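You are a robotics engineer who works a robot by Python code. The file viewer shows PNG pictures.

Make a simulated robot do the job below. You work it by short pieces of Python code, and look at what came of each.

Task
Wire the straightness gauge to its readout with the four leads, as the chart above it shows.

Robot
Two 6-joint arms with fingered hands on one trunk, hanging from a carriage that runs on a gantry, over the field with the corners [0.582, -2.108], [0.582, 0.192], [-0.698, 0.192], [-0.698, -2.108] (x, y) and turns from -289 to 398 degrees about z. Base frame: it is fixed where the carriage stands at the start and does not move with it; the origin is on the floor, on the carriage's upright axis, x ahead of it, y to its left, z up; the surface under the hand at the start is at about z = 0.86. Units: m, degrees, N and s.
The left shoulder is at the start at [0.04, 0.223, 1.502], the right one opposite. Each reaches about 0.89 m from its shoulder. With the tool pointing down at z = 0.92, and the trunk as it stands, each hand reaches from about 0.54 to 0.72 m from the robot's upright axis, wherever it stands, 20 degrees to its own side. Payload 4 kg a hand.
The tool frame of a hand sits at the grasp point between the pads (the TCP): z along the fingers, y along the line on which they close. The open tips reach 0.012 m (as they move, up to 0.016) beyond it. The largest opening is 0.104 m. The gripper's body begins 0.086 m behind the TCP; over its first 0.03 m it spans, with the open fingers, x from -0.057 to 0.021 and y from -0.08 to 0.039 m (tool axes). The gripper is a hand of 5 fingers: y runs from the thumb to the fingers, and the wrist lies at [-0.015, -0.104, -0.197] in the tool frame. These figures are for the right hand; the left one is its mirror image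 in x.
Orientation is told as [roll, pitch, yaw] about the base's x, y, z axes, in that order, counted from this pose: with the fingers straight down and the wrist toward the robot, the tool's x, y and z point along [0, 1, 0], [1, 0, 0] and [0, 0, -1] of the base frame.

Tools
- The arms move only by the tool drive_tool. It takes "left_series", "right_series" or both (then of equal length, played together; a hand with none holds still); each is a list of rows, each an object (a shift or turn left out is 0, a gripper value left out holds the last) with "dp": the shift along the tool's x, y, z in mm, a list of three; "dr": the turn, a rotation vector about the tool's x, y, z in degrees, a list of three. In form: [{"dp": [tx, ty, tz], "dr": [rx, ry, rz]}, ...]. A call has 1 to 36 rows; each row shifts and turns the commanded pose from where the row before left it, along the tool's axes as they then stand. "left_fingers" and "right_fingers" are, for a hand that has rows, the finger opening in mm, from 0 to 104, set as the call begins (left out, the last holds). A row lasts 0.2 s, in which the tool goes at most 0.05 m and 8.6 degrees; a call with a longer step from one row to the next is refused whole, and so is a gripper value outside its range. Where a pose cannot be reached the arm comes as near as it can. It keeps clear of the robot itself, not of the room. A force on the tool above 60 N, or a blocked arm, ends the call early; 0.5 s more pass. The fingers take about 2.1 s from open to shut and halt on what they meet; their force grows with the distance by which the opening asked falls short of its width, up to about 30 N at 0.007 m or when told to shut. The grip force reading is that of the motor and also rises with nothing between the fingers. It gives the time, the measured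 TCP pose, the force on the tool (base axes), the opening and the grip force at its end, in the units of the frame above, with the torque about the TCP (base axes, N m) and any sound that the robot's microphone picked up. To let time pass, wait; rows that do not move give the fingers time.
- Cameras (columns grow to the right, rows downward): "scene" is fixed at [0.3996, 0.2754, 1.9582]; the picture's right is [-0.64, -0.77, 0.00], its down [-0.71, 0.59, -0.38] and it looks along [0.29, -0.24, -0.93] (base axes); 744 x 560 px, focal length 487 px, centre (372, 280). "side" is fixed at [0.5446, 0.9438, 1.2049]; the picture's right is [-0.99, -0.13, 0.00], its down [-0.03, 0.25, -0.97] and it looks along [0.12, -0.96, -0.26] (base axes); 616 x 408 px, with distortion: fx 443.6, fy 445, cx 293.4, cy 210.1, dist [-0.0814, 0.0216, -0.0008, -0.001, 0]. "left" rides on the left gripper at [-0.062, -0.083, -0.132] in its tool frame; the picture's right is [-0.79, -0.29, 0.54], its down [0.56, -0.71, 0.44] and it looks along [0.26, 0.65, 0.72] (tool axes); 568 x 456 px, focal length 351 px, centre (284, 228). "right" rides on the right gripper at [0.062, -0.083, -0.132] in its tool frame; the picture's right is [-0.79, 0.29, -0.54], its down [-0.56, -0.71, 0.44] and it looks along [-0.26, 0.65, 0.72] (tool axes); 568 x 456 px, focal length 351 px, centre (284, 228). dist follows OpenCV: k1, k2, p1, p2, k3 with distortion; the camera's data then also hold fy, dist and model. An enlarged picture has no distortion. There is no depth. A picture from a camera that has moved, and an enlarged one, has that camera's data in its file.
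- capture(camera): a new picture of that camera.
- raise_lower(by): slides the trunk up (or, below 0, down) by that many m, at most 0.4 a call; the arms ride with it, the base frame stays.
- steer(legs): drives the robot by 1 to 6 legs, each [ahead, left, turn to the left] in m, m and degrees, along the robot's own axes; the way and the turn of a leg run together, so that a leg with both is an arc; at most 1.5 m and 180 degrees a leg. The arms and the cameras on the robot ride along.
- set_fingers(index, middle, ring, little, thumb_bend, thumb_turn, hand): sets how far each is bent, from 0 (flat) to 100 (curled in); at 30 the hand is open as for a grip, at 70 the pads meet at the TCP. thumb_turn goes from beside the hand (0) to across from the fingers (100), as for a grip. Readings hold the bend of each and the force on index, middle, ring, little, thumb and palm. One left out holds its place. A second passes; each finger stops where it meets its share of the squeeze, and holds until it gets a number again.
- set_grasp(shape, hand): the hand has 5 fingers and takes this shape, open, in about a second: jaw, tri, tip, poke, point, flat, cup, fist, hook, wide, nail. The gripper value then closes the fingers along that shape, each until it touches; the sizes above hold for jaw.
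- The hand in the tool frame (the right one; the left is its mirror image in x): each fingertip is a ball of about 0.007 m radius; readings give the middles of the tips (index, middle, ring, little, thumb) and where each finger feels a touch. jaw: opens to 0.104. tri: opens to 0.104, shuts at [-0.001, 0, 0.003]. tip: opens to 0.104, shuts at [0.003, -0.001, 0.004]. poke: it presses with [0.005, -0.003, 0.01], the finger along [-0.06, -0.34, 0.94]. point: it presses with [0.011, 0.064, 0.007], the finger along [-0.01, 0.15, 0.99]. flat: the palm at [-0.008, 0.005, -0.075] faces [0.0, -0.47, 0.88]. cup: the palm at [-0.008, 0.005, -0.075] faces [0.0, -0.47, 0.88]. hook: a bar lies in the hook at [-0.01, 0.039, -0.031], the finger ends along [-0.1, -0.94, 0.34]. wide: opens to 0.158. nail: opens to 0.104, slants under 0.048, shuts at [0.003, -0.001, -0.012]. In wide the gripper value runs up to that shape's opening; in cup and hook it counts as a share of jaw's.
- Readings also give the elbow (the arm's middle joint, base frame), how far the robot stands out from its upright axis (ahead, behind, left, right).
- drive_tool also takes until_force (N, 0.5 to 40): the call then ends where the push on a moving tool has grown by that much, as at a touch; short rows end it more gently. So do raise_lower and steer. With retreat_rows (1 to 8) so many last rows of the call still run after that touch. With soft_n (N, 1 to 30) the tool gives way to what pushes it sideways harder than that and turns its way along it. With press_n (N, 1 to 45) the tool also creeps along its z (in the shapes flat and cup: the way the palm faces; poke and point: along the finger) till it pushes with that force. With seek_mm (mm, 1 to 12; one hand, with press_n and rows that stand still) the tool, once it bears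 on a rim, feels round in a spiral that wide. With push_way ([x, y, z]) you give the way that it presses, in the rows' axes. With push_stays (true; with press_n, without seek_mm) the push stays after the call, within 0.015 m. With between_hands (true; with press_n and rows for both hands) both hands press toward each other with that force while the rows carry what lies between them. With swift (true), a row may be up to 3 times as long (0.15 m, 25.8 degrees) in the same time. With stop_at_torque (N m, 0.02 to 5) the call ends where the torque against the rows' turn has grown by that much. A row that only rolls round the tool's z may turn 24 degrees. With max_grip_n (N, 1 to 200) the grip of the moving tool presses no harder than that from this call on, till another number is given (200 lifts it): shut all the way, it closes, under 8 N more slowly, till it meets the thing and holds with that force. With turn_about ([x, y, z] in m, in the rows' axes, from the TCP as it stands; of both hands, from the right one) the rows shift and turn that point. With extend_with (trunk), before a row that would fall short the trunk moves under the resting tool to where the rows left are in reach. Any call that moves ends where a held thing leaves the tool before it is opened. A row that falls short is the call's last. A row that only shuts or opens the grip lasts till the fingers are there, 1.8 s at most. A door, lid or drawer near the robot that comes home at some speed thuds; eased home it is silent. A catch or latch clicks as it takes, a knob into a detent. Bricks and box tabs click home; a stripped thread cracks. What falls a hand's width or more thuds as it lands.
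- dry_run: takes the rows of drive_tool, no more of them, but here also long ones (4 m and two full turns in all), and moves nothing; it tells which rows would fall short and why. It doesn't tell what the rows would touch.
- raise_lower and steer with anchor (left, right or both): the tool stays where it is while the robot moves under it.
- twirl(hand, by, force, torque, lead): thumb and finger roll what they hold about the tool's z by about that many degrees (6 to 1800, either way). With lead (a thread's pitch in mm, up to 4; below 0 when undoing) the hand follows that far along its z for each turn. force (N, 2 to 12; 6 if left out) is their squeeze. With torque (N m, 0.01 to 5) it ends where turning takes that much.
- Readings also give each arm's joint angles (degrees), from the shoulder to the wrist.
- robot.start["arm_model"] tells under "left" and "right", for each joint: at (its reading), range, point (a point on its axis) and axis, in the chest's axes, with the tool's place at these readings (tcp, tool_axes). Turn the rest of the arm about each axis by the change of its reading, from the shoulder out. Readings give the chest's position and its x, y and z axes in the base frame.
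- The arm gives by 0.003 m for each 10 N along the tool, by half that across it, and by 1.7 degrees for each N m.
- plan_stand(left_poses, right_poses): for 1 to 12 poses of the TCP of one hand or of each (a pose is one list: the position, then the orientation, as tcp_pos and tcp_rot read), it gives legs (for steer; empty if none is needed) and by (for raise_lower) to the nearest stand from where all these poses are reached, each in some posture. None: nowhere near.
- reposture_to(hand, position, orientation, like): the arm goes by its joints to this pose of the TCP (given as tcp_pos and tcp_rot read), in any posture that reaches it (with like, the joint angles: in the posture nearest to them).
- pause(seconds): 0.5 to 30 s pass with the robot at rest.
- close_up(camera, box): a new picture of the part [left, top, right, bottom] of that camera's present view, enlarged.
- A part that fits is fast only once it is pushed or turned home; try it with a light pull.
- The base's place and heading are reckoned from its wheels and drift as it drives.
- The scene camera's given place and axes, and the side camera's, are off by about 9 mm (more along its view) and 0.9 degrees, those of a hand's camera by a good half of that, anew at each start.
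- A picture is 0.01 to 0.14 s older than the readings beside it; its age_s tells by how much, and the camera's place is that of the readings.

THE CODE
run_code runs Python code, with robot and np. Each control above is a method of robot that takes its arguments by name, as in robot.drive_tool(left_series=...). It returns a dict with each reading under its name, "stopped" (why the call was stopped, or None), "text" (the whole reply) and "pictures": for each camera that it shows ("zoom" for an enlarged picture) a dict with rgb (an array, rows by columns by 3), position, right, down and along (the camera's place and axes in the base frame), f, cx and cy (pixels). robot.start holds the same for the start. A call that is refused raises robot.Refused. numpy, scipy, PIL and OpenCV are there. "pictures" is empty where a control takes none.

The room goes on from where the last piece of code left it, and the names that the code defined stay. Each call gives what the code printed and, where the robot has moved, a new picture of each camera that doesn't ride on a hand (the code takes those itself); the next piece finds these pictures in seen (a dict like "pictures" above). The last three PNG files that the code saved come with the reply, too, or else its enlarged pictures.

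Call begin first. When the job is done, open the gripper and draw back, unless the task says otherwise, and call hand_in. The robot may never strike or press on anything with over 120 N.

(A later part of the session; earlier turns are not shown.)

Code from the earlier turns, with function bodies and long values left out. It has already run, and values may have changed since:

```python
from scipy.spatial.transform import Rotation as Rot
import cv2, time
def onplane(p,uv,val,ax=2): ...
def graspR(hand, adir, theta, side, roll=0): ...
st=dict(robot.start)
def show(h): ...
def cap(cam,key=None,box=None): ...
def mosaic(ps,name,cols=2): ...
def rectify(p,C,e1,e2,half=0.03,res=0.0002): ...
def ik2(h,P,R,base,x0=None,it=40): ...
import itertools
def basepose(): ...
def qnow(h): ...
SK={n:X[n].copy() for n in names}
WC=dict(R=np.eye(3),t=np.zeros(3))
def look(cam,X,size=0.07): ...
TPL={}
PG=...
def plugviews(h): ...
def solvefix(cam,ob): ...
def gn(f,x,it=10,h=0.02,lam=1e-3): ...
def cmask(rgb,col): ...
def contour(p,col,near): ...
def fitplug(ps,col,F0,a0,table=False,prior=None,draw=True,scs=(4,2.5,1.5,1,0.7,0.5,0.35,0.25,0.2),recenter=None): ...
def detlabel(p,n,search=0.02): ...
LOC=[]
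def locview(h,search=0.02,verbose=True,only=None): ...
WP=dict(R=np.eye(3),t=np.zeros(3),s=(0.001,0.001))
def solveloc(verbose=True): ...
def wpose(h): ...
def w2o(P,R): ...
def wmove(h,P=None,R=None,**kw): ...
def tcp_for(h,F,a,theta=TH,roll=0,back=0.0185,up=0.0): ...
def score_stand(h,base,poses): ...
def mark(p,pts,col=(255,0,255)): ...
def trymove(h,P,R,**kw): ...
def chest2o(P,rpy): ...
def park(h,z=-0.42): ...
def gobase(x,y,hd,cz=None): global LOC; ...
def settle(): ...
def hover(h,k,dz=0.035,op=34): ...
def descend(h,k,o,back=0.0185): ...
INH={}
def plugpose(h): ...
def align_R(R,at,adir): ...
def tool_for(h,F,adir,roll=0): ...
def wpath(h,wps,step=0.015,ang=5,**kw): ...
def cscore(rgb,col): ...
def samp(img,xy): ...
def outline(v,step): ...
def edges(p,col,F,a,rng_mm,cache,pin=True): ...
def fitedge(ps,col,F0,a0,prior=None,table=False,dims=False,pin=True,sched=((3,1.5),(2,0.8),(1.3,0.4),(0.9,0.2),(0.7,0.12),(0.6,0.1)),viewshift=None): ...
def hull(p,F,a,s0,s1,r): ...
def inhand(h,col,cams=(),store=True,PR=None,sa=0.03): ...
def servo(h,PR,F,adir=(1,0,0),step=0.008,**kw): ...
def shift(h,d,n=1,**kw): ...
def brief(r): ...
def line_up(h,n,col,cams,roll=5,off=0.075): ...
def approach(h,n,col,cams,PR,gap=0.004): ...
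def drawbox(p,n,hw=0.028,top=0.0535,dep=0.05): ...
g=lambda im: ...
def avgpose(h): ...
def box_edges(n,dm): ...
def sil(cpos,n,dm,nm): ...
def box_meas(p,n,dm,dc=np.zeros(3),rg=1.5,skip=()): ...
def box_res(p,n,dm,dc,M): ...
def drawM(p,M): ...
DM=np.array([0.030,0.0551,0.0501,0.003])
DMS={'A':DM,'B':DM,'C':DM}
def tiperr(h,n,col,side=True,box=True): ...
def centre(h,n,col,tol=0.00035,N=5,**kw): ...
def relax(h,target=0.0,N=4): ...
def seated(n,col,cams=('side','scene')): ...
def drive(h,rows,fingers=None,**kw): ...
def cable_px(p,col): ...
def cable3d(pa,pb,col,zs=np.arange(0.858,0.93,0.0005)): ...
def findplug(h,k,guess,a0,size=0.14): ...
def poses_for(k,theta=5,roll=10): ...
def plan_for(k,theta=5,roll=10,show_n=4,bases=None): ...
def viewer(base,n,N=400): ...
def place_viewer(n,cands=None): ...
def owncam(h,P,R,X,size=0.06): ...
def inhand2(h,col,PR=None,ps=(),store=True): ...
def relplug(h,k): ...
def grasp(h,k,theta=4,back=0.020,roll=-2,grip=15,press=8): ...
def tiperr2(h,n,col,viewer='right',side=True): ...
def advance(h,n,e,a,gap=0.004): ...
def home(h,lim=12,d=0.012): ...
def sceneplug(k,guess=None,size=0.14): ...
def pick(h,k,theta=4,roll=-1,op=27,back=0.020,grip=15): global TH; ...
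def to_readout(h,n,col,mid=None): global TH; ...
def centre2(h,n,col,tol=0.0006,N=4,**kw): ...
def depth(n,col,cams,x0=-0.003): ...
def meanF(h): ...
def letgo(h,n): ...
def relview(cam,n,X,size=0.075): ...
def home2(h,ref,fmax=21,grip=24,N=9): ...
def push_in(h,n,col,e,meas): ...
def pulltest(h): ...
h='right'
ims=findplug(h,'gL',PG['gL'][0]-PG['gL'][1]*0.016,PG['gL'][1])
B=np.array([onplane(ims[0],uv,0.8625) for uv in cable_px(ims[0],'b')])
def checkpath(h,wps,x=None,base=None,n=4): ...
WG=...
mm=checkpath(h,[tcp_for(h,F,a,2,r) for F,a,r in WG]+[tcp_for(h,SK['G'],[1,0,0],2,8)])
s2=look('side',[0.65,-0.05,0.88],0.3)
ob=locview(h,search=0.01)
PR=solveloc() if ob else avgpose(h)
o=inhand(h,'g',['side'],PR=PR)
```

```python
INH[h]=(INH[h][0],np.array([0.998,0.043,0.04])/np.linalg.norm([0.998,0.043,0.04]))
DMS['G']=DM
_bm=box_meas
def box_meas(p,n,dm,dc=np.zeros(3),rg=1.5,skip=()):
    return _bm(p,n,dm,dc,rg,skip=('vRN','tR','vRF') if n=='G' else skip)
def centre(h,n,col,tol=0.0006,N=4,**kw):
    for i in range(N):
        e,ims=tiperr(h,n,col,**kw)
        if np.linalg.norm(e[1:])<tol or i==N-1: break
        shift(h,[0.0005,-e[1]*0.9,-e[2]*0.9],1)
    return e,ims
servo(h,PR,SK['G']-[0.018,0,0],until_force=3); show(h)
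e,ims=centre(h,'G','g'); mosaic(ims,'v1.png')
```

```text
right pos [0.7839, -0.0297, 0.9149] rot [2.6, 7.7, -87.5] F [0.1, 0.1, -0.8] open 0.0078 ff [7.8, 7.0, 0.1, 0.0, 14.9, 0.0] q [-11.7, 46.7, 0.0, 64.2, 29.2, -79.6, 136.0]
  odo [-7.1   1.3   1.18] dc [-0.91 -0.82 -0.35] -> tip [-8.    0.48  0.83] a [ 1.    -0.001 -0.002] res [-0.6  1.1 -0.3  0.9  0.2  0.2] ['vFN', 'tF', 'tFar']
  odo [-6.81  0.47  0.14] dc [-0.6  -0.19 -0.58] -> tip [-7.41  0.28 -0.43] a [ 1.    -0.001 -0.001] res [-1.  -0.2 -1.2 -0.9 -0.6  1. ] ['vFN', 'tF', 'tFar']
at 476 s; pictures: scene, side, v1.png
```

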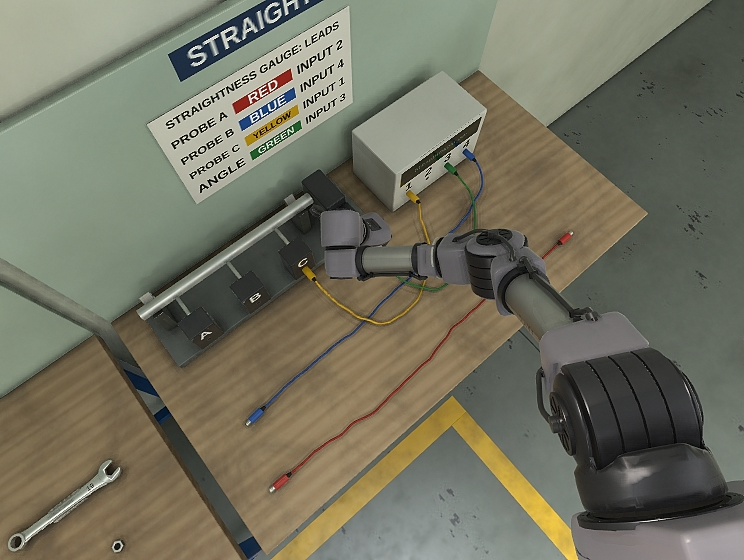

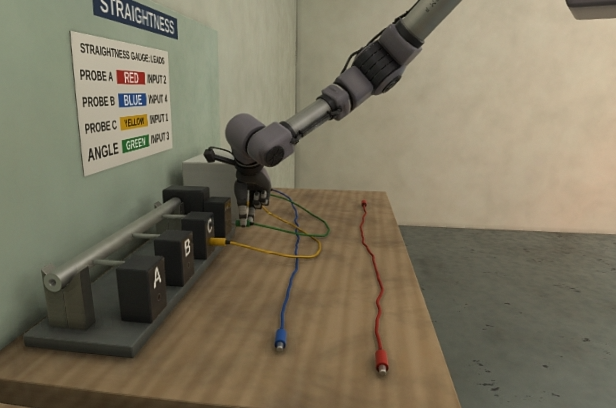

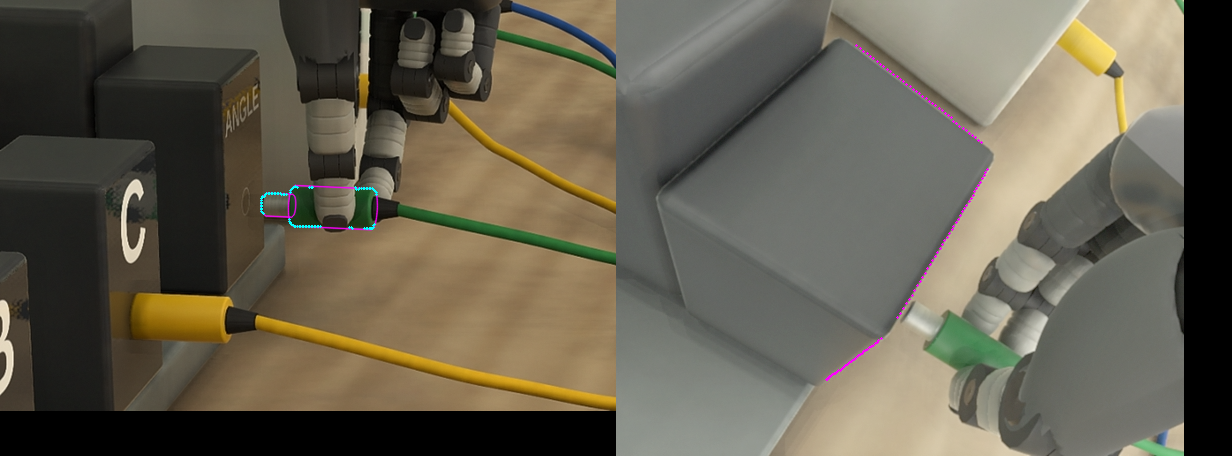

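```python
shift(h,[0.004,-0.0002,0.0004],2,until_force=3)
e,ims=centre(h,'G','g',tol=0.0007,N=3)
ok=False
if e[0]<-0.0005 and np.linalg.norm(e[1:])<0.001:
    ok=push_in(h,'G','g',e,lambda:tiperr(h,'G','g'))
print(ok); o=depth('G','g',('side',),x0=-0.001); mosaic(o['ims'],'v1.png',1)
```

```text
odo [-2.33  0.18  1.66] dc [-0.48  0.1  -0.7 ] -> tip [-2.8   0.28  0.96] a [ 1.    -0.001 -0.002] res [-0.7 -0.3 -1.1 -0.8 -0.5  1. ] ['vFN', 'tF', 'tFar']
  odo [-2.86  0.59  0.45] dc [ 0.01 -0.21 -0.67] -> tip [-2.85  0.37 -0.22] a [ 1.    -0.001 -0.001] res [-0.4 -0.4 -1.  -0.8 -0.5  1. ] ['vFN', 'tF', 'tFar']
STOPPED: stopped in row 11 (right hand): the force on the tool changed by as much as was asked; the commanded pose now lies on the row's line, as far along as the tool got
right pos [0.7935, -0.0308, 0.9136] rot [2.6, 7.7, -87.5] F [-1.0, 0.6, 0.6] open 0.0077 ff [8.4, 6.5, 0.0, 0.1, 15.0, 0.0] q [-8.3, 46.0, 0.0, 59.7, 28.0, -78.5, 133.4]
  odo [ 3.18 -0.06 -0.03] dc [ 0.04 -0.17 -0.2 ] -> tip [ 3.22 -0.23 -0.23] a [ 1.    -0.002 -0.   ] res [-0.2 -0.1 -0.5 -0.3 -0.2  0.4] ['vFN', 'tF', 'tFar']
right pos [0.798, -0.0316, 0.9137] rot [2.3, 7.6, -87.7] F [-6.5, -0.6, 0.2] open 0.0074 ff [8.7, 6.2, 0.0, 0.1, 14.5, 0.0] q [-6.5, 45.7, 0.0, 57.4, 27.4, -78.2, 132.0]
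  odo [ 7.01  0.04 -0.46] dc [-0.57 -0.52 -0.53] -> tip [ 6.44 -0.48 -0.98] a [ 1.    -0.004 -0.006] res [ 0.3  0.9  0.8  1.3  0.6 -0.6] ['vFN', 'tF', 'tFar']
   0 [-9.3, -0.7, 1.1] [0.02, 0.02, 0.04] [10.9 -0.5 -1.5] 23.5
   1 [-11.3, -0.4, -0.3] [-0.01, 0.08, 0.05] [11.8 -0.6 -0.8] 23.1
!! heard: snap
   2 [-9.3, 0.0, -1.1] [0.02, 0.1, 0.0] [15.5 -1.1  0.4] 22.4
True
  depth G [ 0.06 -0.1   0.27] [ 1.     0.006 -0.02 ] [(67, 0)] 0.48
  depth G [ 0.05 -0.1   0.27] [ 1.     0.006 -0.02 ] [(68, 0)] 0.46
  depth G [ 0.05 -0.1   0.27] [ 1.     0.006 -0.02 ] [(68, 0)] 0.43
at 486 s; pictures: scene, side, v1.png
```

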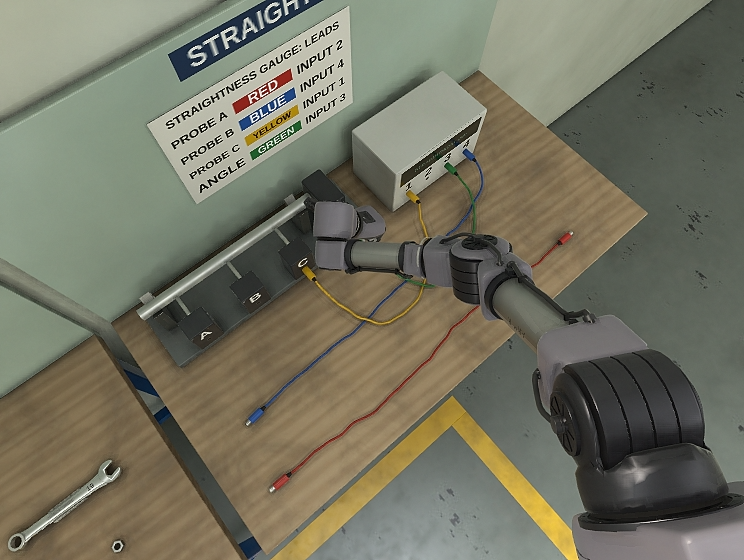

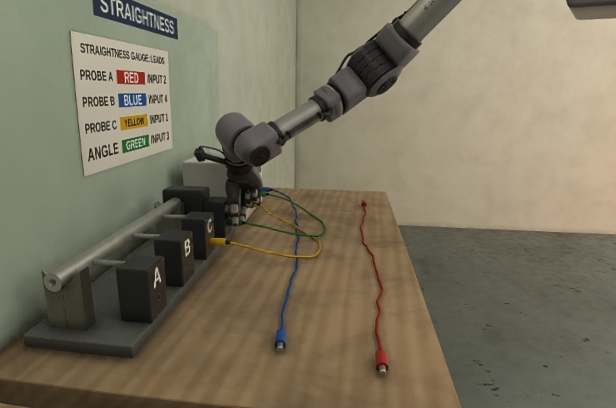

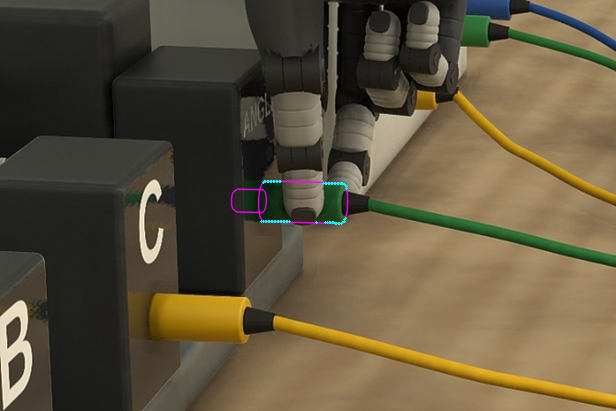

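```python
pulltest(h); letgo(h,'G')
o=depth('G','g',('side',),x0=-0.001); ims=o['ims']
wmove(h,[0.70,0.06,1.02],graspR(h,[0.8,0.6,0],2,1,12)); wmove(h,[0.66,0.22,1.03],graspR(h,[0.3,0.9,0],2,1,5))
ob=sceneplug('bL'); PG['bL']=(ob['F'],ob['a']); ims+=ob['ims']
bases=list(itertools.product((0.07,0.1,0.13),(0.12,0.15,0.18),(1.48,1.51,1.54),(60,65,70,75,80)))
res=plan_for('bL',2,8,show_n=5,bases=bases)
mosaic(ims,'v1.png')
```

```text
pull [ 2.9101  0.2384 -0.23  ] [0.8024, -0.0307, 0.9157]
right pos [0.802, -0.0299, 0.9139] rot [2.5, 7.8, -87.5] F [0.6, -0.4, 0.3] open 0.0267 ff [0.0, 0.1, 0.0, 0.0, 0.0, 0.0] q [-5.7, 45.7, 0.0, 56.5, 27.1, -78.0, 131.4]
  depth G [ 0.31  0.03 -0.15] [ 1.    -0.002  0.01 ] [(115, 0)] 0.43
  depth G [ 0.31  0.03 -0.15] [ 1.    -0.002  0.009] [(116, 0)] 0.45
  depth G [ 0.31  0.03 -0.16] [ 1.    -0.003  0.01 ] [(115, 0)] 0.44
Traceback (most recent call last):
  File "code90", line 4, in <module>
    wmove(h,[0.70,0.06,1.02],graspR(h,[0.8,0.6,0],2,1,12)); wmove(h,[0.66,0.22,1.03],graspR(h,[0.3,0.9,0],2,1,5))
    ~~~~~^^^^^^^^^^^^^^^^^^^^^^^^^^^^^^^^^^^^^^^^^^^^^^^^^
  File "code24", line 50, in wmove
    def wmove(h,P=None,R=None,**kw): return move(h,*w2o(P,R),**kw)
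                                            ~~~~^^^^^^^^^^^^^^^^^^
  File "code13", line 14, in move
    if not ok: raise RuntimeError('dry run: '+t)
               ^^^^^^^^^^^^^^^^^^^^^^^^^^^^^^^^^
RuntimeError: dry run: right hand would fall short: row 2, 4 (row 2: the arm can't take that pose from this posture; short by 0.01 m and 4.0 degrees; the last pose is in reach with the trunk moved by 0.05 m; with extend_with the robot looks for a place from which the rows are in reach)
right fingertips at the last pose, as now bent (base frame): [[0.717, 0.048, 1.013], [0.703, 0.039, 1.013], [0.681, 0.039, 1.077], [0.667, 0.031, 1.083], [0.687, 0.078, 1.023]]
at 497 s; pictures: scene, side, 1331_zoom.png
```

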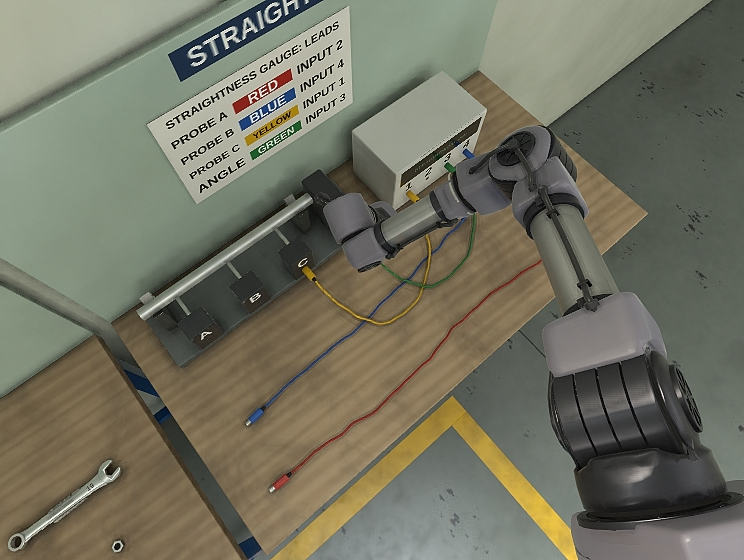

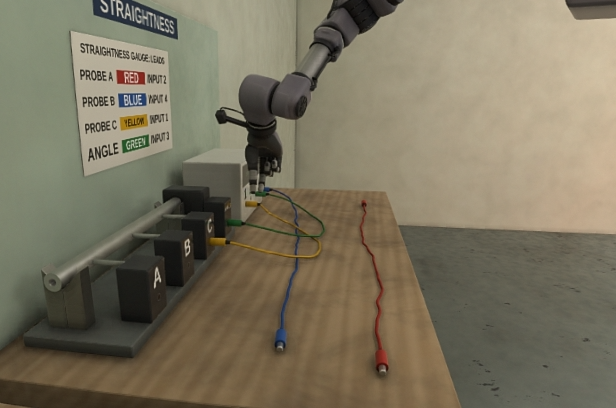

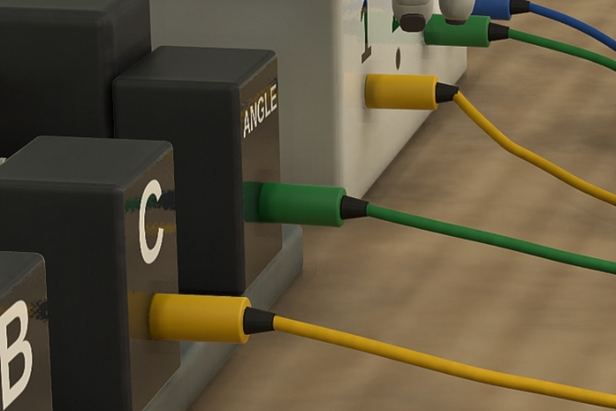

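```python
show(h)
for wp in [[([0.765,0.06,0.985],graspR(h,[1,0.25,0],2,1,8)),([0.72,0.17,0.99],graspR(h,[0.7,0.7,0],2,1,8)),([0.66,0.26,1.02],graspR(h,[0.3,0.9,0],2,1,5))]]:
    mm=checkpath(h,[wpose(h)]+wp); print(mm)
    try: wpath(h,wp,step=0.025,ang=6)
    except RuntimeError as ex: print(ex)
show(h)
ob=sceneplug('bL'); ims=ob['ims']
if ob['inl']>0.6: PG['bL']=(ob['F'],ob['a'])
bases=list(itertools.product((0.07,0.1,0.13),(0.12,0.15,0.18),(1.48,1.51,1.54),(60,65,70,75,80)))
res=plan_for('bL',2,8,show_n=5,bases=bases)
mosaic(ims,'v1.png',1)
```

```text
right pos [0.7562, -0.0315, 0.9946] rot [2.9, 7.9, -87.7] F [1.0, -0.6, 0.3] open 0.0264 ff [0.1, 0.0, 0.0, 0.0, 0.0, 0.0] q [-40.8, 70.9, 0.0, 92.2, 52.7, -75.4, 159.3]
   [ 0.756 -0.031  0.995] [-42.  72.  93.  54. -74. 161.] 11.3
   [0.765 0.06  0.985] [-15.  50.  87.  29. -93. 138.] 22.2
   [0.72 0.17 0.99] [ -9.  35.  96.   7. -94. 110.] 21.5
   [0.66 0.26 1.02] [ -6.  20. 105. -11. -92.  82.] 22.8
11.345397496724274
right pos [0.6591, 0.2596, 1.0218] rot [2.1, 5.1, -18.1] F [-0.4, 0.5, 0.5] open 0.0264 ff [0.0, 0.0, 0.1, 0.0, 0.1, 0.0] q [-5.7, 20.1, 0.0, 105.4, -11.2, -92.4, 81.0]
scene bL [0.6308 0.4077 0.868 ] [-0.1016  0.9948  0.    ] 0.89 [(128, 51)]
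bL 8 (15.0, (0.1, 0.15, 1.54, 75), [[-6.0, 10.0, 67.0, -34.0, -51.0, 92.0], [14.0, 34.0, 39.0, 17.0, -83.0, 143.0]])
bL 8 (14.6, (0.07, 0.18, 1.51, 75), [[-11.0, 16.0, 76.0, -26.0, -54.0, 89.0], [10.0, 40.0, 44.0, 22.0, -85.0, 141.0]])
bL 8 (14.1, (0.1, 0.18, 1.54, 70), [[-6.0, 8.0, 67.0, -36.0, -49.0, 88.0], [17.0, 31.0, 39.0, 12.0, -83.0, 140.0]])
bL 8 (13.6, (0.07, 0.15, 1.51, 75), [[-6.0, 14.0, 72.0, -28.0, -54.0, 87.0], [18.0, 37.0, 36.0, 17.0, -84.0, 140.0]])
bL 8 (13.2, (0.1, 0.18, 1.54, 75), [[-11.0, 12.0, 71.0, -33.0, -50.0, 93.0], [7.0, 36.0, 46.0, 21.0, -84.0, 144.0]])
at 500 s; pictures: scene, side, v1.png
```

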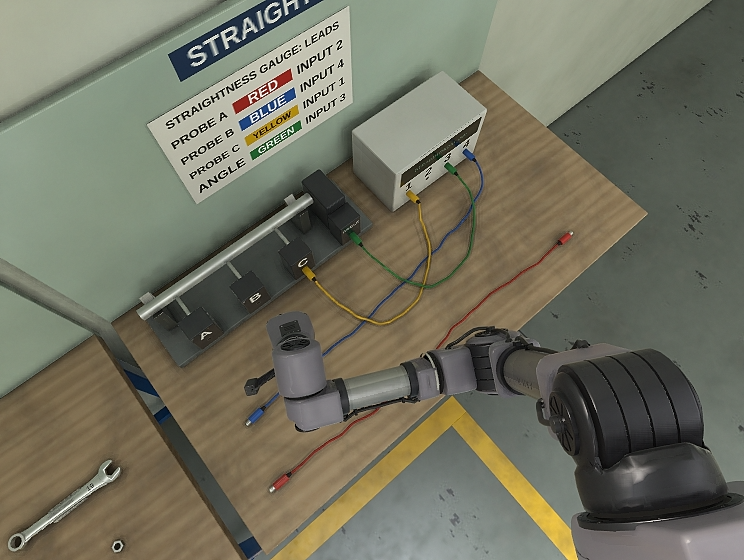

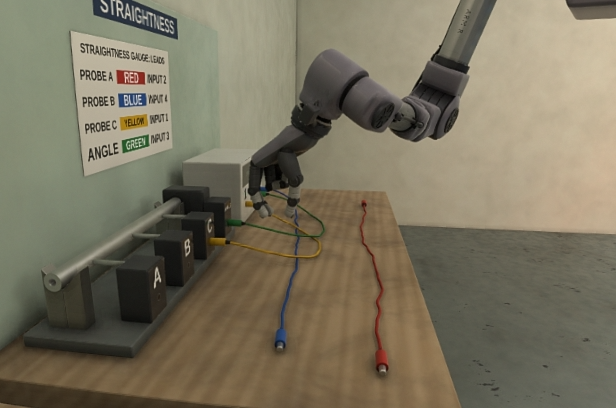

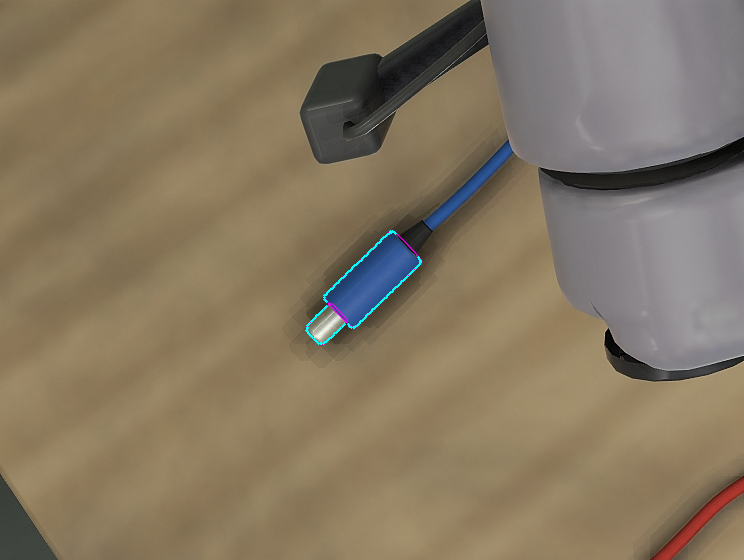

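```python
gobase(0.095,0.17,73,1.53)
for P,R in [([0.68,0.27,1.0],graspR(h,[0.6,0.8,0],2,1,5)),([0.64,0.33,1.0],graspR(h,[0.4,0.9,0],2,1))]:
    if trymove(h,P,R):
        settle()
        if locview(h,search=0.025): solveloc()
WB=[([0.63,0.40,0.90],[-0.05,1,0],2),([0.66,0.30,0.912],[0.65,0.75,0],6),(SK['B']-[0.075,0,0],[1,0,0],8)]
mm=checkpath(h,[tcp_for(h,F,a,2,r) for F,a,r in WB]+[tcp_for(h,SK['B'],[1,0,0],2,8)]); print(mm)
if mm>5:
    og=pick(h,'bL',theta=2,roll=-1,back=0.0195); mosaic(og['ims']+[look('side',og['F'],0.06)],'v1.png')
```

```text
clock: 502.2
base [0.0915, 0.1668, 72.9] [0.0932, 0.1659, 1.5292]
loc right {'Al': [31.2, 18.8], 'Bl': [0.6, -0.2], 'B': [0.5, -0.3]}
base err mm [ 44.6984 -82.8255] deg 4.84286539084101 res 12.53 last view [  0.25  -0.47 -40.62]
loc right {}
   [0.631 0.381 0.903] [ -3.   7.  76. -29. -65.  87.] 30.2
   [0.648 0.286 0.915] [ -7.  13.  84. -15. -90. 121.] 24.6
   [0.728 0.242 0.914] [   1.   28.   70.   17. -100.  160.] 12.2
   [0.803 0.242 0.914] [ 12.  31.  49.  16. -91. 150.] 22.0
12.175454829054672
Traceback (most recent call last):
  File "code92", line 10, in <module>
    og=pick(h,'bL',theta=2,roll=-1,back=0.0195); mosaic(og['ims']+[look('side',og['F'],0.06)],'v1.png')
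  File "code71", line 7, in pick
    return grasp(h,k,theta,back,roll,grip)
  File "code62", line 10, in grasp
    P,R,o=relplug(h,k); F,a=PG[k]; a=a*[1,1,0]; a/=np.linalg.norm(a)
          ~~~~~~~^^^^^
  File "code62", line 5, in relplug
    assert o['inl']>0.45 and np.linalg.norm(o['F']-F)<0.012,(o['inl'],o['F'])
           ^^^^^^^^^^^^^^^^^^^^^^^^^^^^^^^^^^^^^^^^^^^^^^^^
AssertionError: (0.6285714285714286, array([0.6499, 0.391 , 0.868 ]))
at 512 s; pictures: scene, side, 1349_zoom.png, 1350_zoom.png, 1356_zoom.png
```

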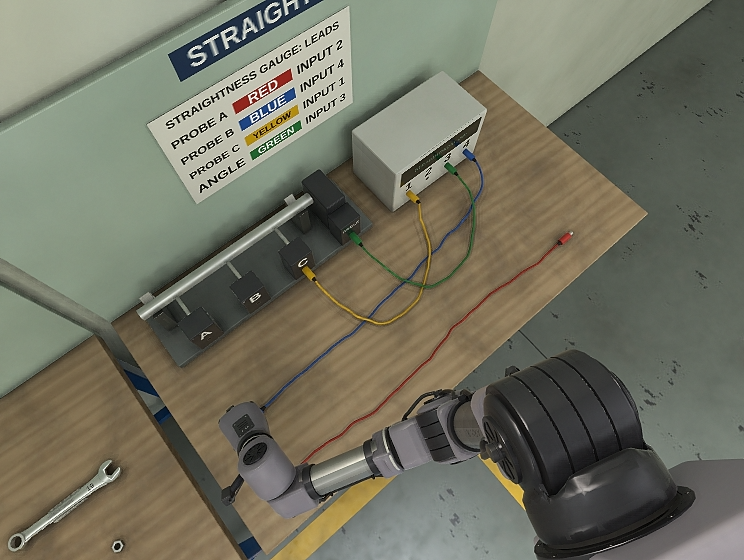

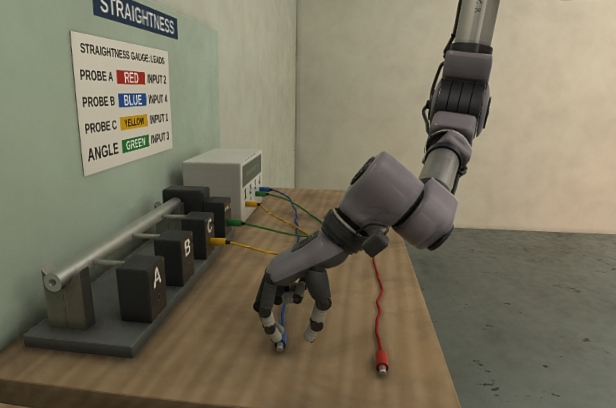

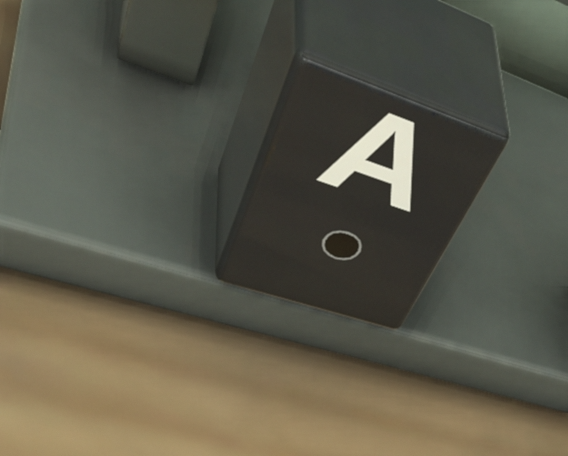

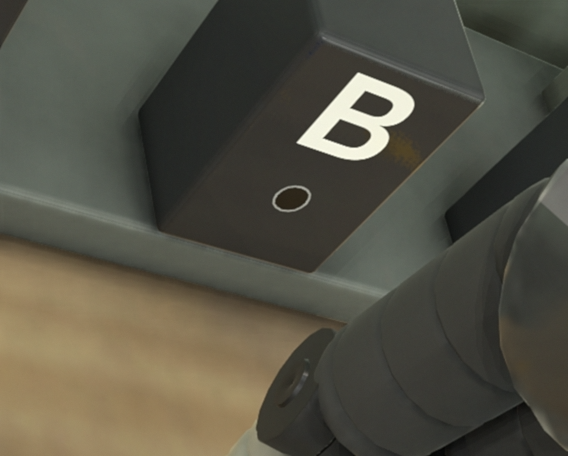

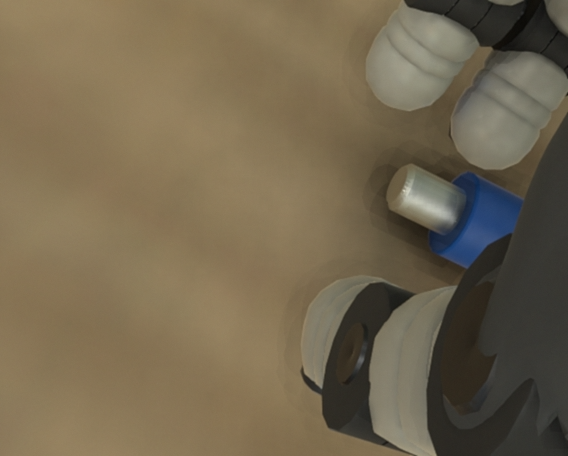

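```python
WC['R'],WC['t']=WP['R'].copy(),WP['t'].copy(); LOC.clear()
def detlabel(p,n,search=0.02):
    res=0.0002; T=cv2.GaussianBlur(TPL[n][20:215,(45 if n=='G' else 80):(306 if n=='G' else 271)].astype(np.float32).mean(2),(0,0),1.5)
    Cc=SK[n]+[0,0,0.02+(175-117)*res]
    im,_=rectify(p,Cc,[0,-1,0],[0,0,-1],0.027+search,res); gg=cv2.GaussianBlur(im.astype(np.float32).mean(2),(0,0),1.5)
    M=cv2.matchTemplate(gg,T,cv2.TM_CCOEFF_NORMED); cov=cv2.matchTemplate(gg,T-T.mean(),cv2.TM_CCORR)/(T.var()*T.size)
    M[(cov<0.2)|~np.isfinite(M)]=0
    i,j=np.unravel_index(M.argmax(),M.shape)
    if M[i,j]<0.92 or i in(0,M.shape[0]-1) or j in(0,M.shape[1]-1): return None
    di=0.5*(M[i-1,j]-M[i+1,j])/(M[i-1,j]-2*M[i,j]+M[i+1,j]); dj=0.5*(M[i,j-1]-M[i,j+1])/(M[i,j-1]-2*M[i,j]+M[i,j+1])
    nn=(im.shape[0]-1)/2
    X=Cc+(j+dj+(T.shape[1]-1)/2-nn)*res*np.array([0,-1,0])+(i+di+(T.shape[0]-1)/2-nn)*res*np.array([0,0,-1])
    return Cc,X,float(M[i,j])
_solveloc=solveloc
def solveloc(verbose=True):
    old=(WC['R'].copy(),WC['t'].copy()); P0=wpose(LOC[-1][3])[0]; out=_solveloc(verbose)
    if np.linalg.norm(out[0]-P0)>0.008:
        WC['R'],WC['t']=old; LOC.pop(); raise RuntimeError('localisation jumped')
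    return out
shift(h,[0,0,0.06],3)
for P,R in [([0.66,0.31,1.0],graspR(h,[0.5,0.85,0],2,1,5)),([0.64,0.36,0.99],graspR(h,[0.3,0.9,0],2,1))]:
    if trymove(h,P,R):
        settle()
        if locview(h,search=0.012): solveloc()
ims=findplug(h,'bL',PG['bL'][0]-PG['bL'][1]*0.016,PG['bL'][1]); mosaic(ims,'v1.png')
```

```text
loc right {'Al': [0.1, 0.0], 'A': [0.1, 0.1], 'Bl': [0.4, 0.1], 'B': [0.4, 0.1]}
base err mm [-0.501   0.2095] deg -0.021382606935928333 res 0.18 last view [-0.    0.    0.35]
loc right {'Al': [-0.1, 0.7], 'A': [-0.1, 0.8]}
base err mm [-0.7315  0.2386] deg -0.013852819740112307 res 0.15 last view [-0.21  0.11 -0.25]
found bL [0.6314 0.408  0.868 ] [-0.1022  0.9948  0.    ] 0.98 [(127, 54)]
at 516 s; pictures: scene, side, v1.png
```

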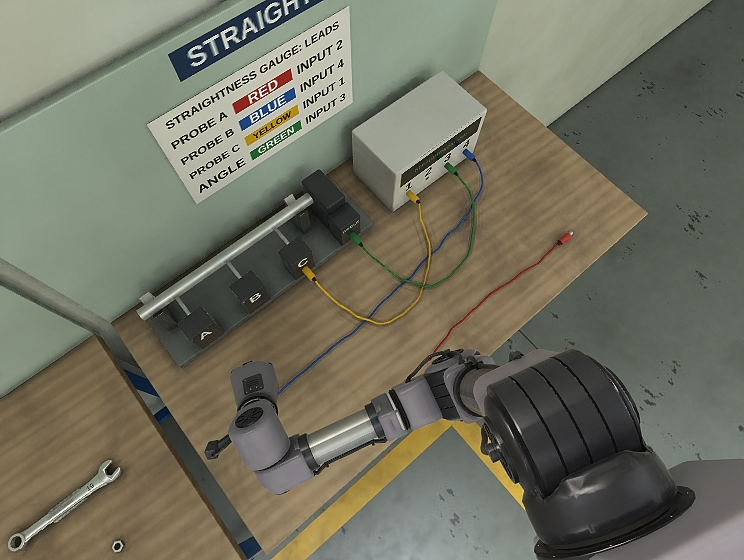

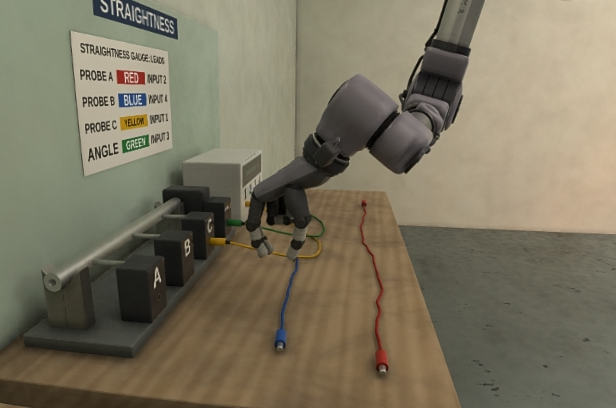

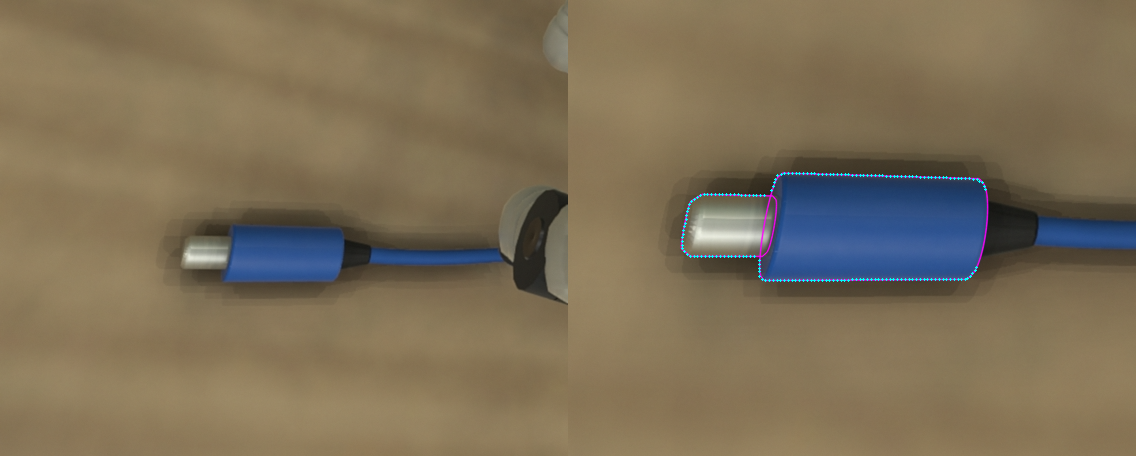

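```python
og=pick(h,'bL',theta=2,roll=-1,back=0.0195); TH=1.5
assert og is not None and st[h+'_finger forces'][4]>8
wpath(h,[tool_for(h,F,a,r) for F,a,r in WB],step=0.012); settle(); show(h)
ob=locview(h,search=0.01); PR=solveloc() if ob else avgpose(h)
o=inhand(h,'b',['side'],PR=PR)
mosaic(o['ims'],'v1.png')
```

```text
rel err [ -1.1   0.3 -23.3] 0.3 0.91
  rel err [ 0.8 -0.7 -2. ] 0.4 0.93
  rel err [-1.2  0.7 -0.1] 0.4 0.89
STOPPED: stopped in row 7 (right hand): the force on the tool changed by as much as was asked; the commanded pose now lies on the row's line, as far along as the tool got
right pos [0.6311, 0.3904, 0.873] rot [2.3, -1.0, 5.9] F [-0.2, -0.9, -0.5] open 0.0264 ff [0.1, 0.1, 0.0, 0.1, 0.6, 0.1] q [-6.7, 10.7, 0.0, 70.5, -31.0, -51.6, 87.3]
right pos [0.632, 0.3884, 0.8741] rot [2.3, -1.0, 5.9] F [0.0, 0.2, -0.4] open 0.0078 ff [3.1, 2.2, 0.0, 0.0, 5.1, 0.0] q [-6.9, 10.8, 0.0, 70.8, -31.0, -51.7, 87.3]
[[0.006, 0.0106, 0.005], [-0.0104, 0.0104, 0.0038], [-0.0262, -0.0066, -0.0609], [-0.0421, -0.0084, -0.0655], [-0.0005, -0.0154, 0.0027]]
right pos [0.6335, 0.3888, 0.873] rot [2.3, -1.0, 6.0] F [-1.6, -1.9, 8.3] open 0.008 ff [2.8, 2.7, 0.1, 0.0, 10.1, 0.0] q [-6.7, 10.8, 0.0, 70.5, -30.9, -51.5, 87.3]
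right pos [0.6331, 0.3888, 0.8727] rot [2.3, -0.9, 6.0] F [-1.0, -1.2, 7.3] open 0.0083 ff [8.0, 6.7, 0.0, 0.0, 20.9, 0.0] q [-6.7, 10.8, 0.0, 70.4, -30.8, -51.4, 87.2]
[[0.0058, 0.0099, 0.0042], [-0.0098, 0.0102, 0.004], [-0.0269, -0.0055, -0.0642], [-0.0436, -0.0072, -0.0691], [0.0003, -0.0147, 0.0029]]
inhand [18.7 -2.2  5.8] [0.999 0.008 0.035] 0.94 [(84, 47)] axis beyond tips [1.2, 0.8, 2.3] middle from front 28.5
right pos [0.6329, 0.3888, 0.8771] rot [2.3, -1.0, 5.9] F [0.4, -0.2, -0.3] open 0.008 ff [8.0, 7.0, 0.0, 0.1, 15.1, 0.0] q [-7.1, 10.9, 0.0, 71.9, -30.5, -52.5, 86.8]
inhand [18.7 -2.1  5.7] [0.999 0.01  0.032] 0.96 [(84, 46)] axis beyond tips [1.1, 0.8, 2.2] middle from front 28.5
right pos [0.7278, 0.2392, 0.9161] rot [1.7, 7.4, -89.3] F [-0.1, -0.3, 0.7] open 0.0074 ff [8.3, 7.2, 0.0, 0.0, 15.4, 0.0] q [-2.2, 32.1, 0.0, 69.0, 18.9, -95.6, 153.0]
loc right {'Bl': [0.8, -0.4], 'B': [0.4, -1.5]}
base err mm [-0.6227 -0.119 ] deg -0.014212857287171794 res 0.48 last view [ 0.1  -0.59  0.05]
tool [19.1143 -1.594   5.5958] [0.9991 0.0233 0.0346] 0.84 [(79, 14), (72, 27)] [-0.0155 -0.0096]
  world F [0.7464 0.2404 0.9117] a [ 0.9999 -0.0111 -0.0068] tip [0.7584 0.2402 0.9116]
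at 535 s; pictures: scene, side, v1.png
```

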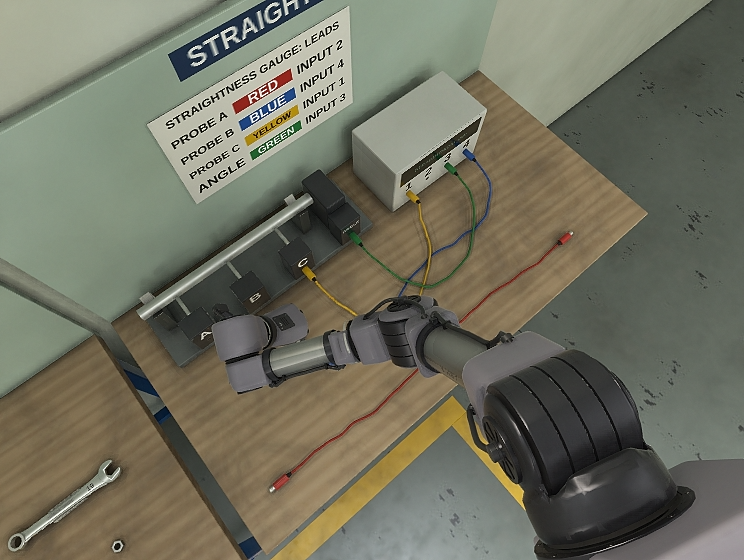

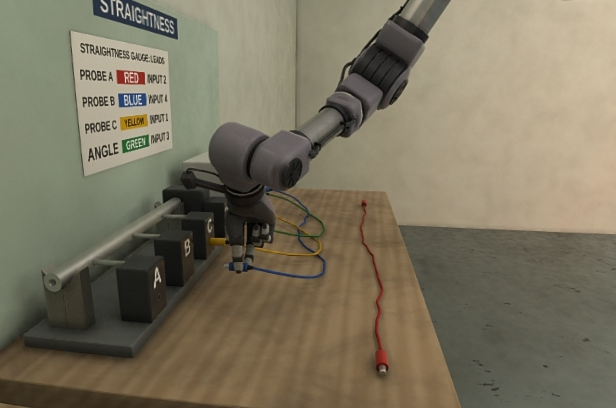

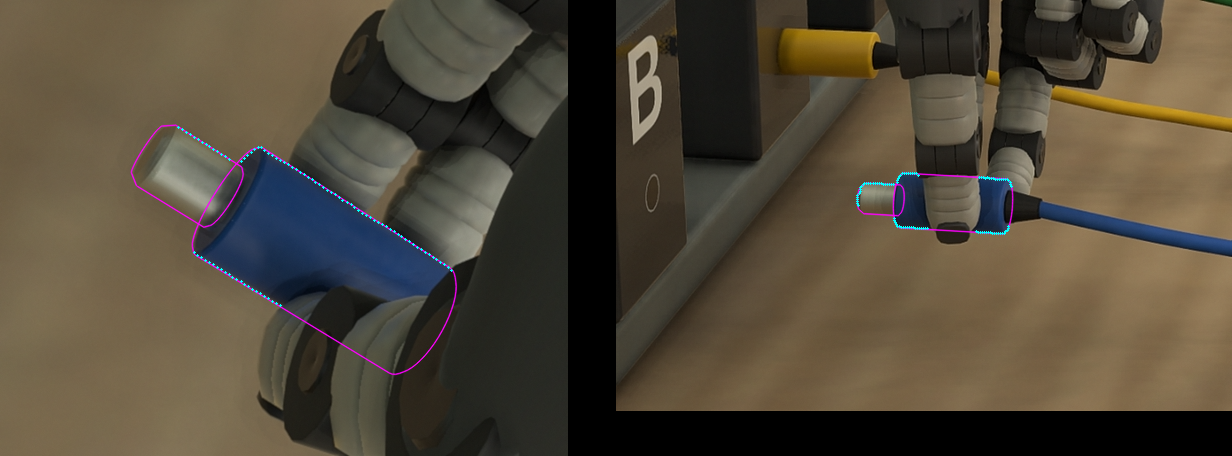

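```python
def probe_insert(h,n,col,PR):
    servo(h,PR,SK[n]-[0.0165,0,0],until_force=3); show(h)
    e,ims=centre(h,n,col,tol=0.0006,N=4); ok=False
    if e[0]<-0.0005 and np.linalg.norm(e[1:])<0.001:
        ok=push_in(h,n,col,e,lambda:tiperr(h,n,col))
    print('snapped',ok); o=depth(n,col,('side',),x0=-0.001); return ok,ims+o['ims']
ok,ims=probe_insert(h,'B','b',PR); mosaic(ims,'v1.png',3)
```

```text
right pos [0.787, 0.2398, 0.9147] rot [2.3, 7.7, -88.8] F [0.6, 0.9, 0.1] open 0.0074 ff [8.3, 7.2, 0.1, 0.0, 15.4, 0.0] q [8.6, 33.7, 0.0, 50.5, 16.6, -87.9, 144.4]
  odo [-3.74  0.25  0.3 ] dc [-0.55 -0.07 -0.08] -> tip [-4.29  0.19  0.22] a [ 1.    -0.003  0.003] res [-0.4  0.2  0.  -2.1  0.4  1.8  0.5  0.4] ['vFN', 'vRN', 'tF', 'tR', 'tFar']
right pos [0.7943, 0.2415, 0.9147] rot [2.3, 7.6, -88.9] F [-2.5, 0.1, -0.6] open 0.0075 ff [9.2, 6.7, 0.1, 0.0, 14.9, 0.0] q [11.1, 33.7, 0.0, 46.6, 15.8, -86.4, 142.9]
  odo [ 3.    1.39 -0.04] dc [-0.11 -0.23  0.33] -> tip [2.89 1.16 0.3 ] a [ 1.    -0.004  0.002] res [ 0.1  0.6  0.5 -1.   1.3  1.3  0.9 -0.9] ['vFN', 'vRN', 'tF', 'tR', 'tFar']
right pos [0.7994, 0.2404, 0.9151] rot [2.2, 7.5, -88.8] F [-4.8, -2.1, -0.2] open 0.0074 ff [9.6, 8.0, 0.1, 0.0, 15.6, 0.0] q [12.4, 33.8, 0.0, 44.4, 15.5, -85.7, 142.0]
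  odo [ 7.23  0.33 -0.65] dc [-0.62  0.16  0.54] -> tip [ 6.61  0.5  -0.12] a [ 1.    -0.004  0.   ] res [-0.4 -0.3  0.4 -2.8  1.8  3.1  1.6 -0.9] ['vFN', 'vRN', 'tF', 'tR', 'tFar']
   0 [-8.1, 0.0, -0.6] [0.0, 0.04, -0.03] [12.2 -0.5 -0.5] 24.7
   1 [-12.0, -0.7, 0.5] [-0.01, 0.04, 0.0] [13.  -0.2 -0.9] 23.7
!! heard: snap
   2 [-9.3, -0.4, -2.9] [-0.05, 0.03, 0.03] [16.7  0.3  0.6] 23.0
snapped True
  depth B [ 0.57 -0.11  0.21] [ 1.     0.011 -0.024] [(66, 0)] 0.79
  depth B [ 0.51 -0.11  0.22] [ 1.     0.011 -0.024] [(65, 0)] 0.8
  depth B [ 0.51 -0.11  0.22] [ 1.     0.011 -0.025] [(66, 0)] 0.77
at 545 s; pictures: scene, side, v1.png
```

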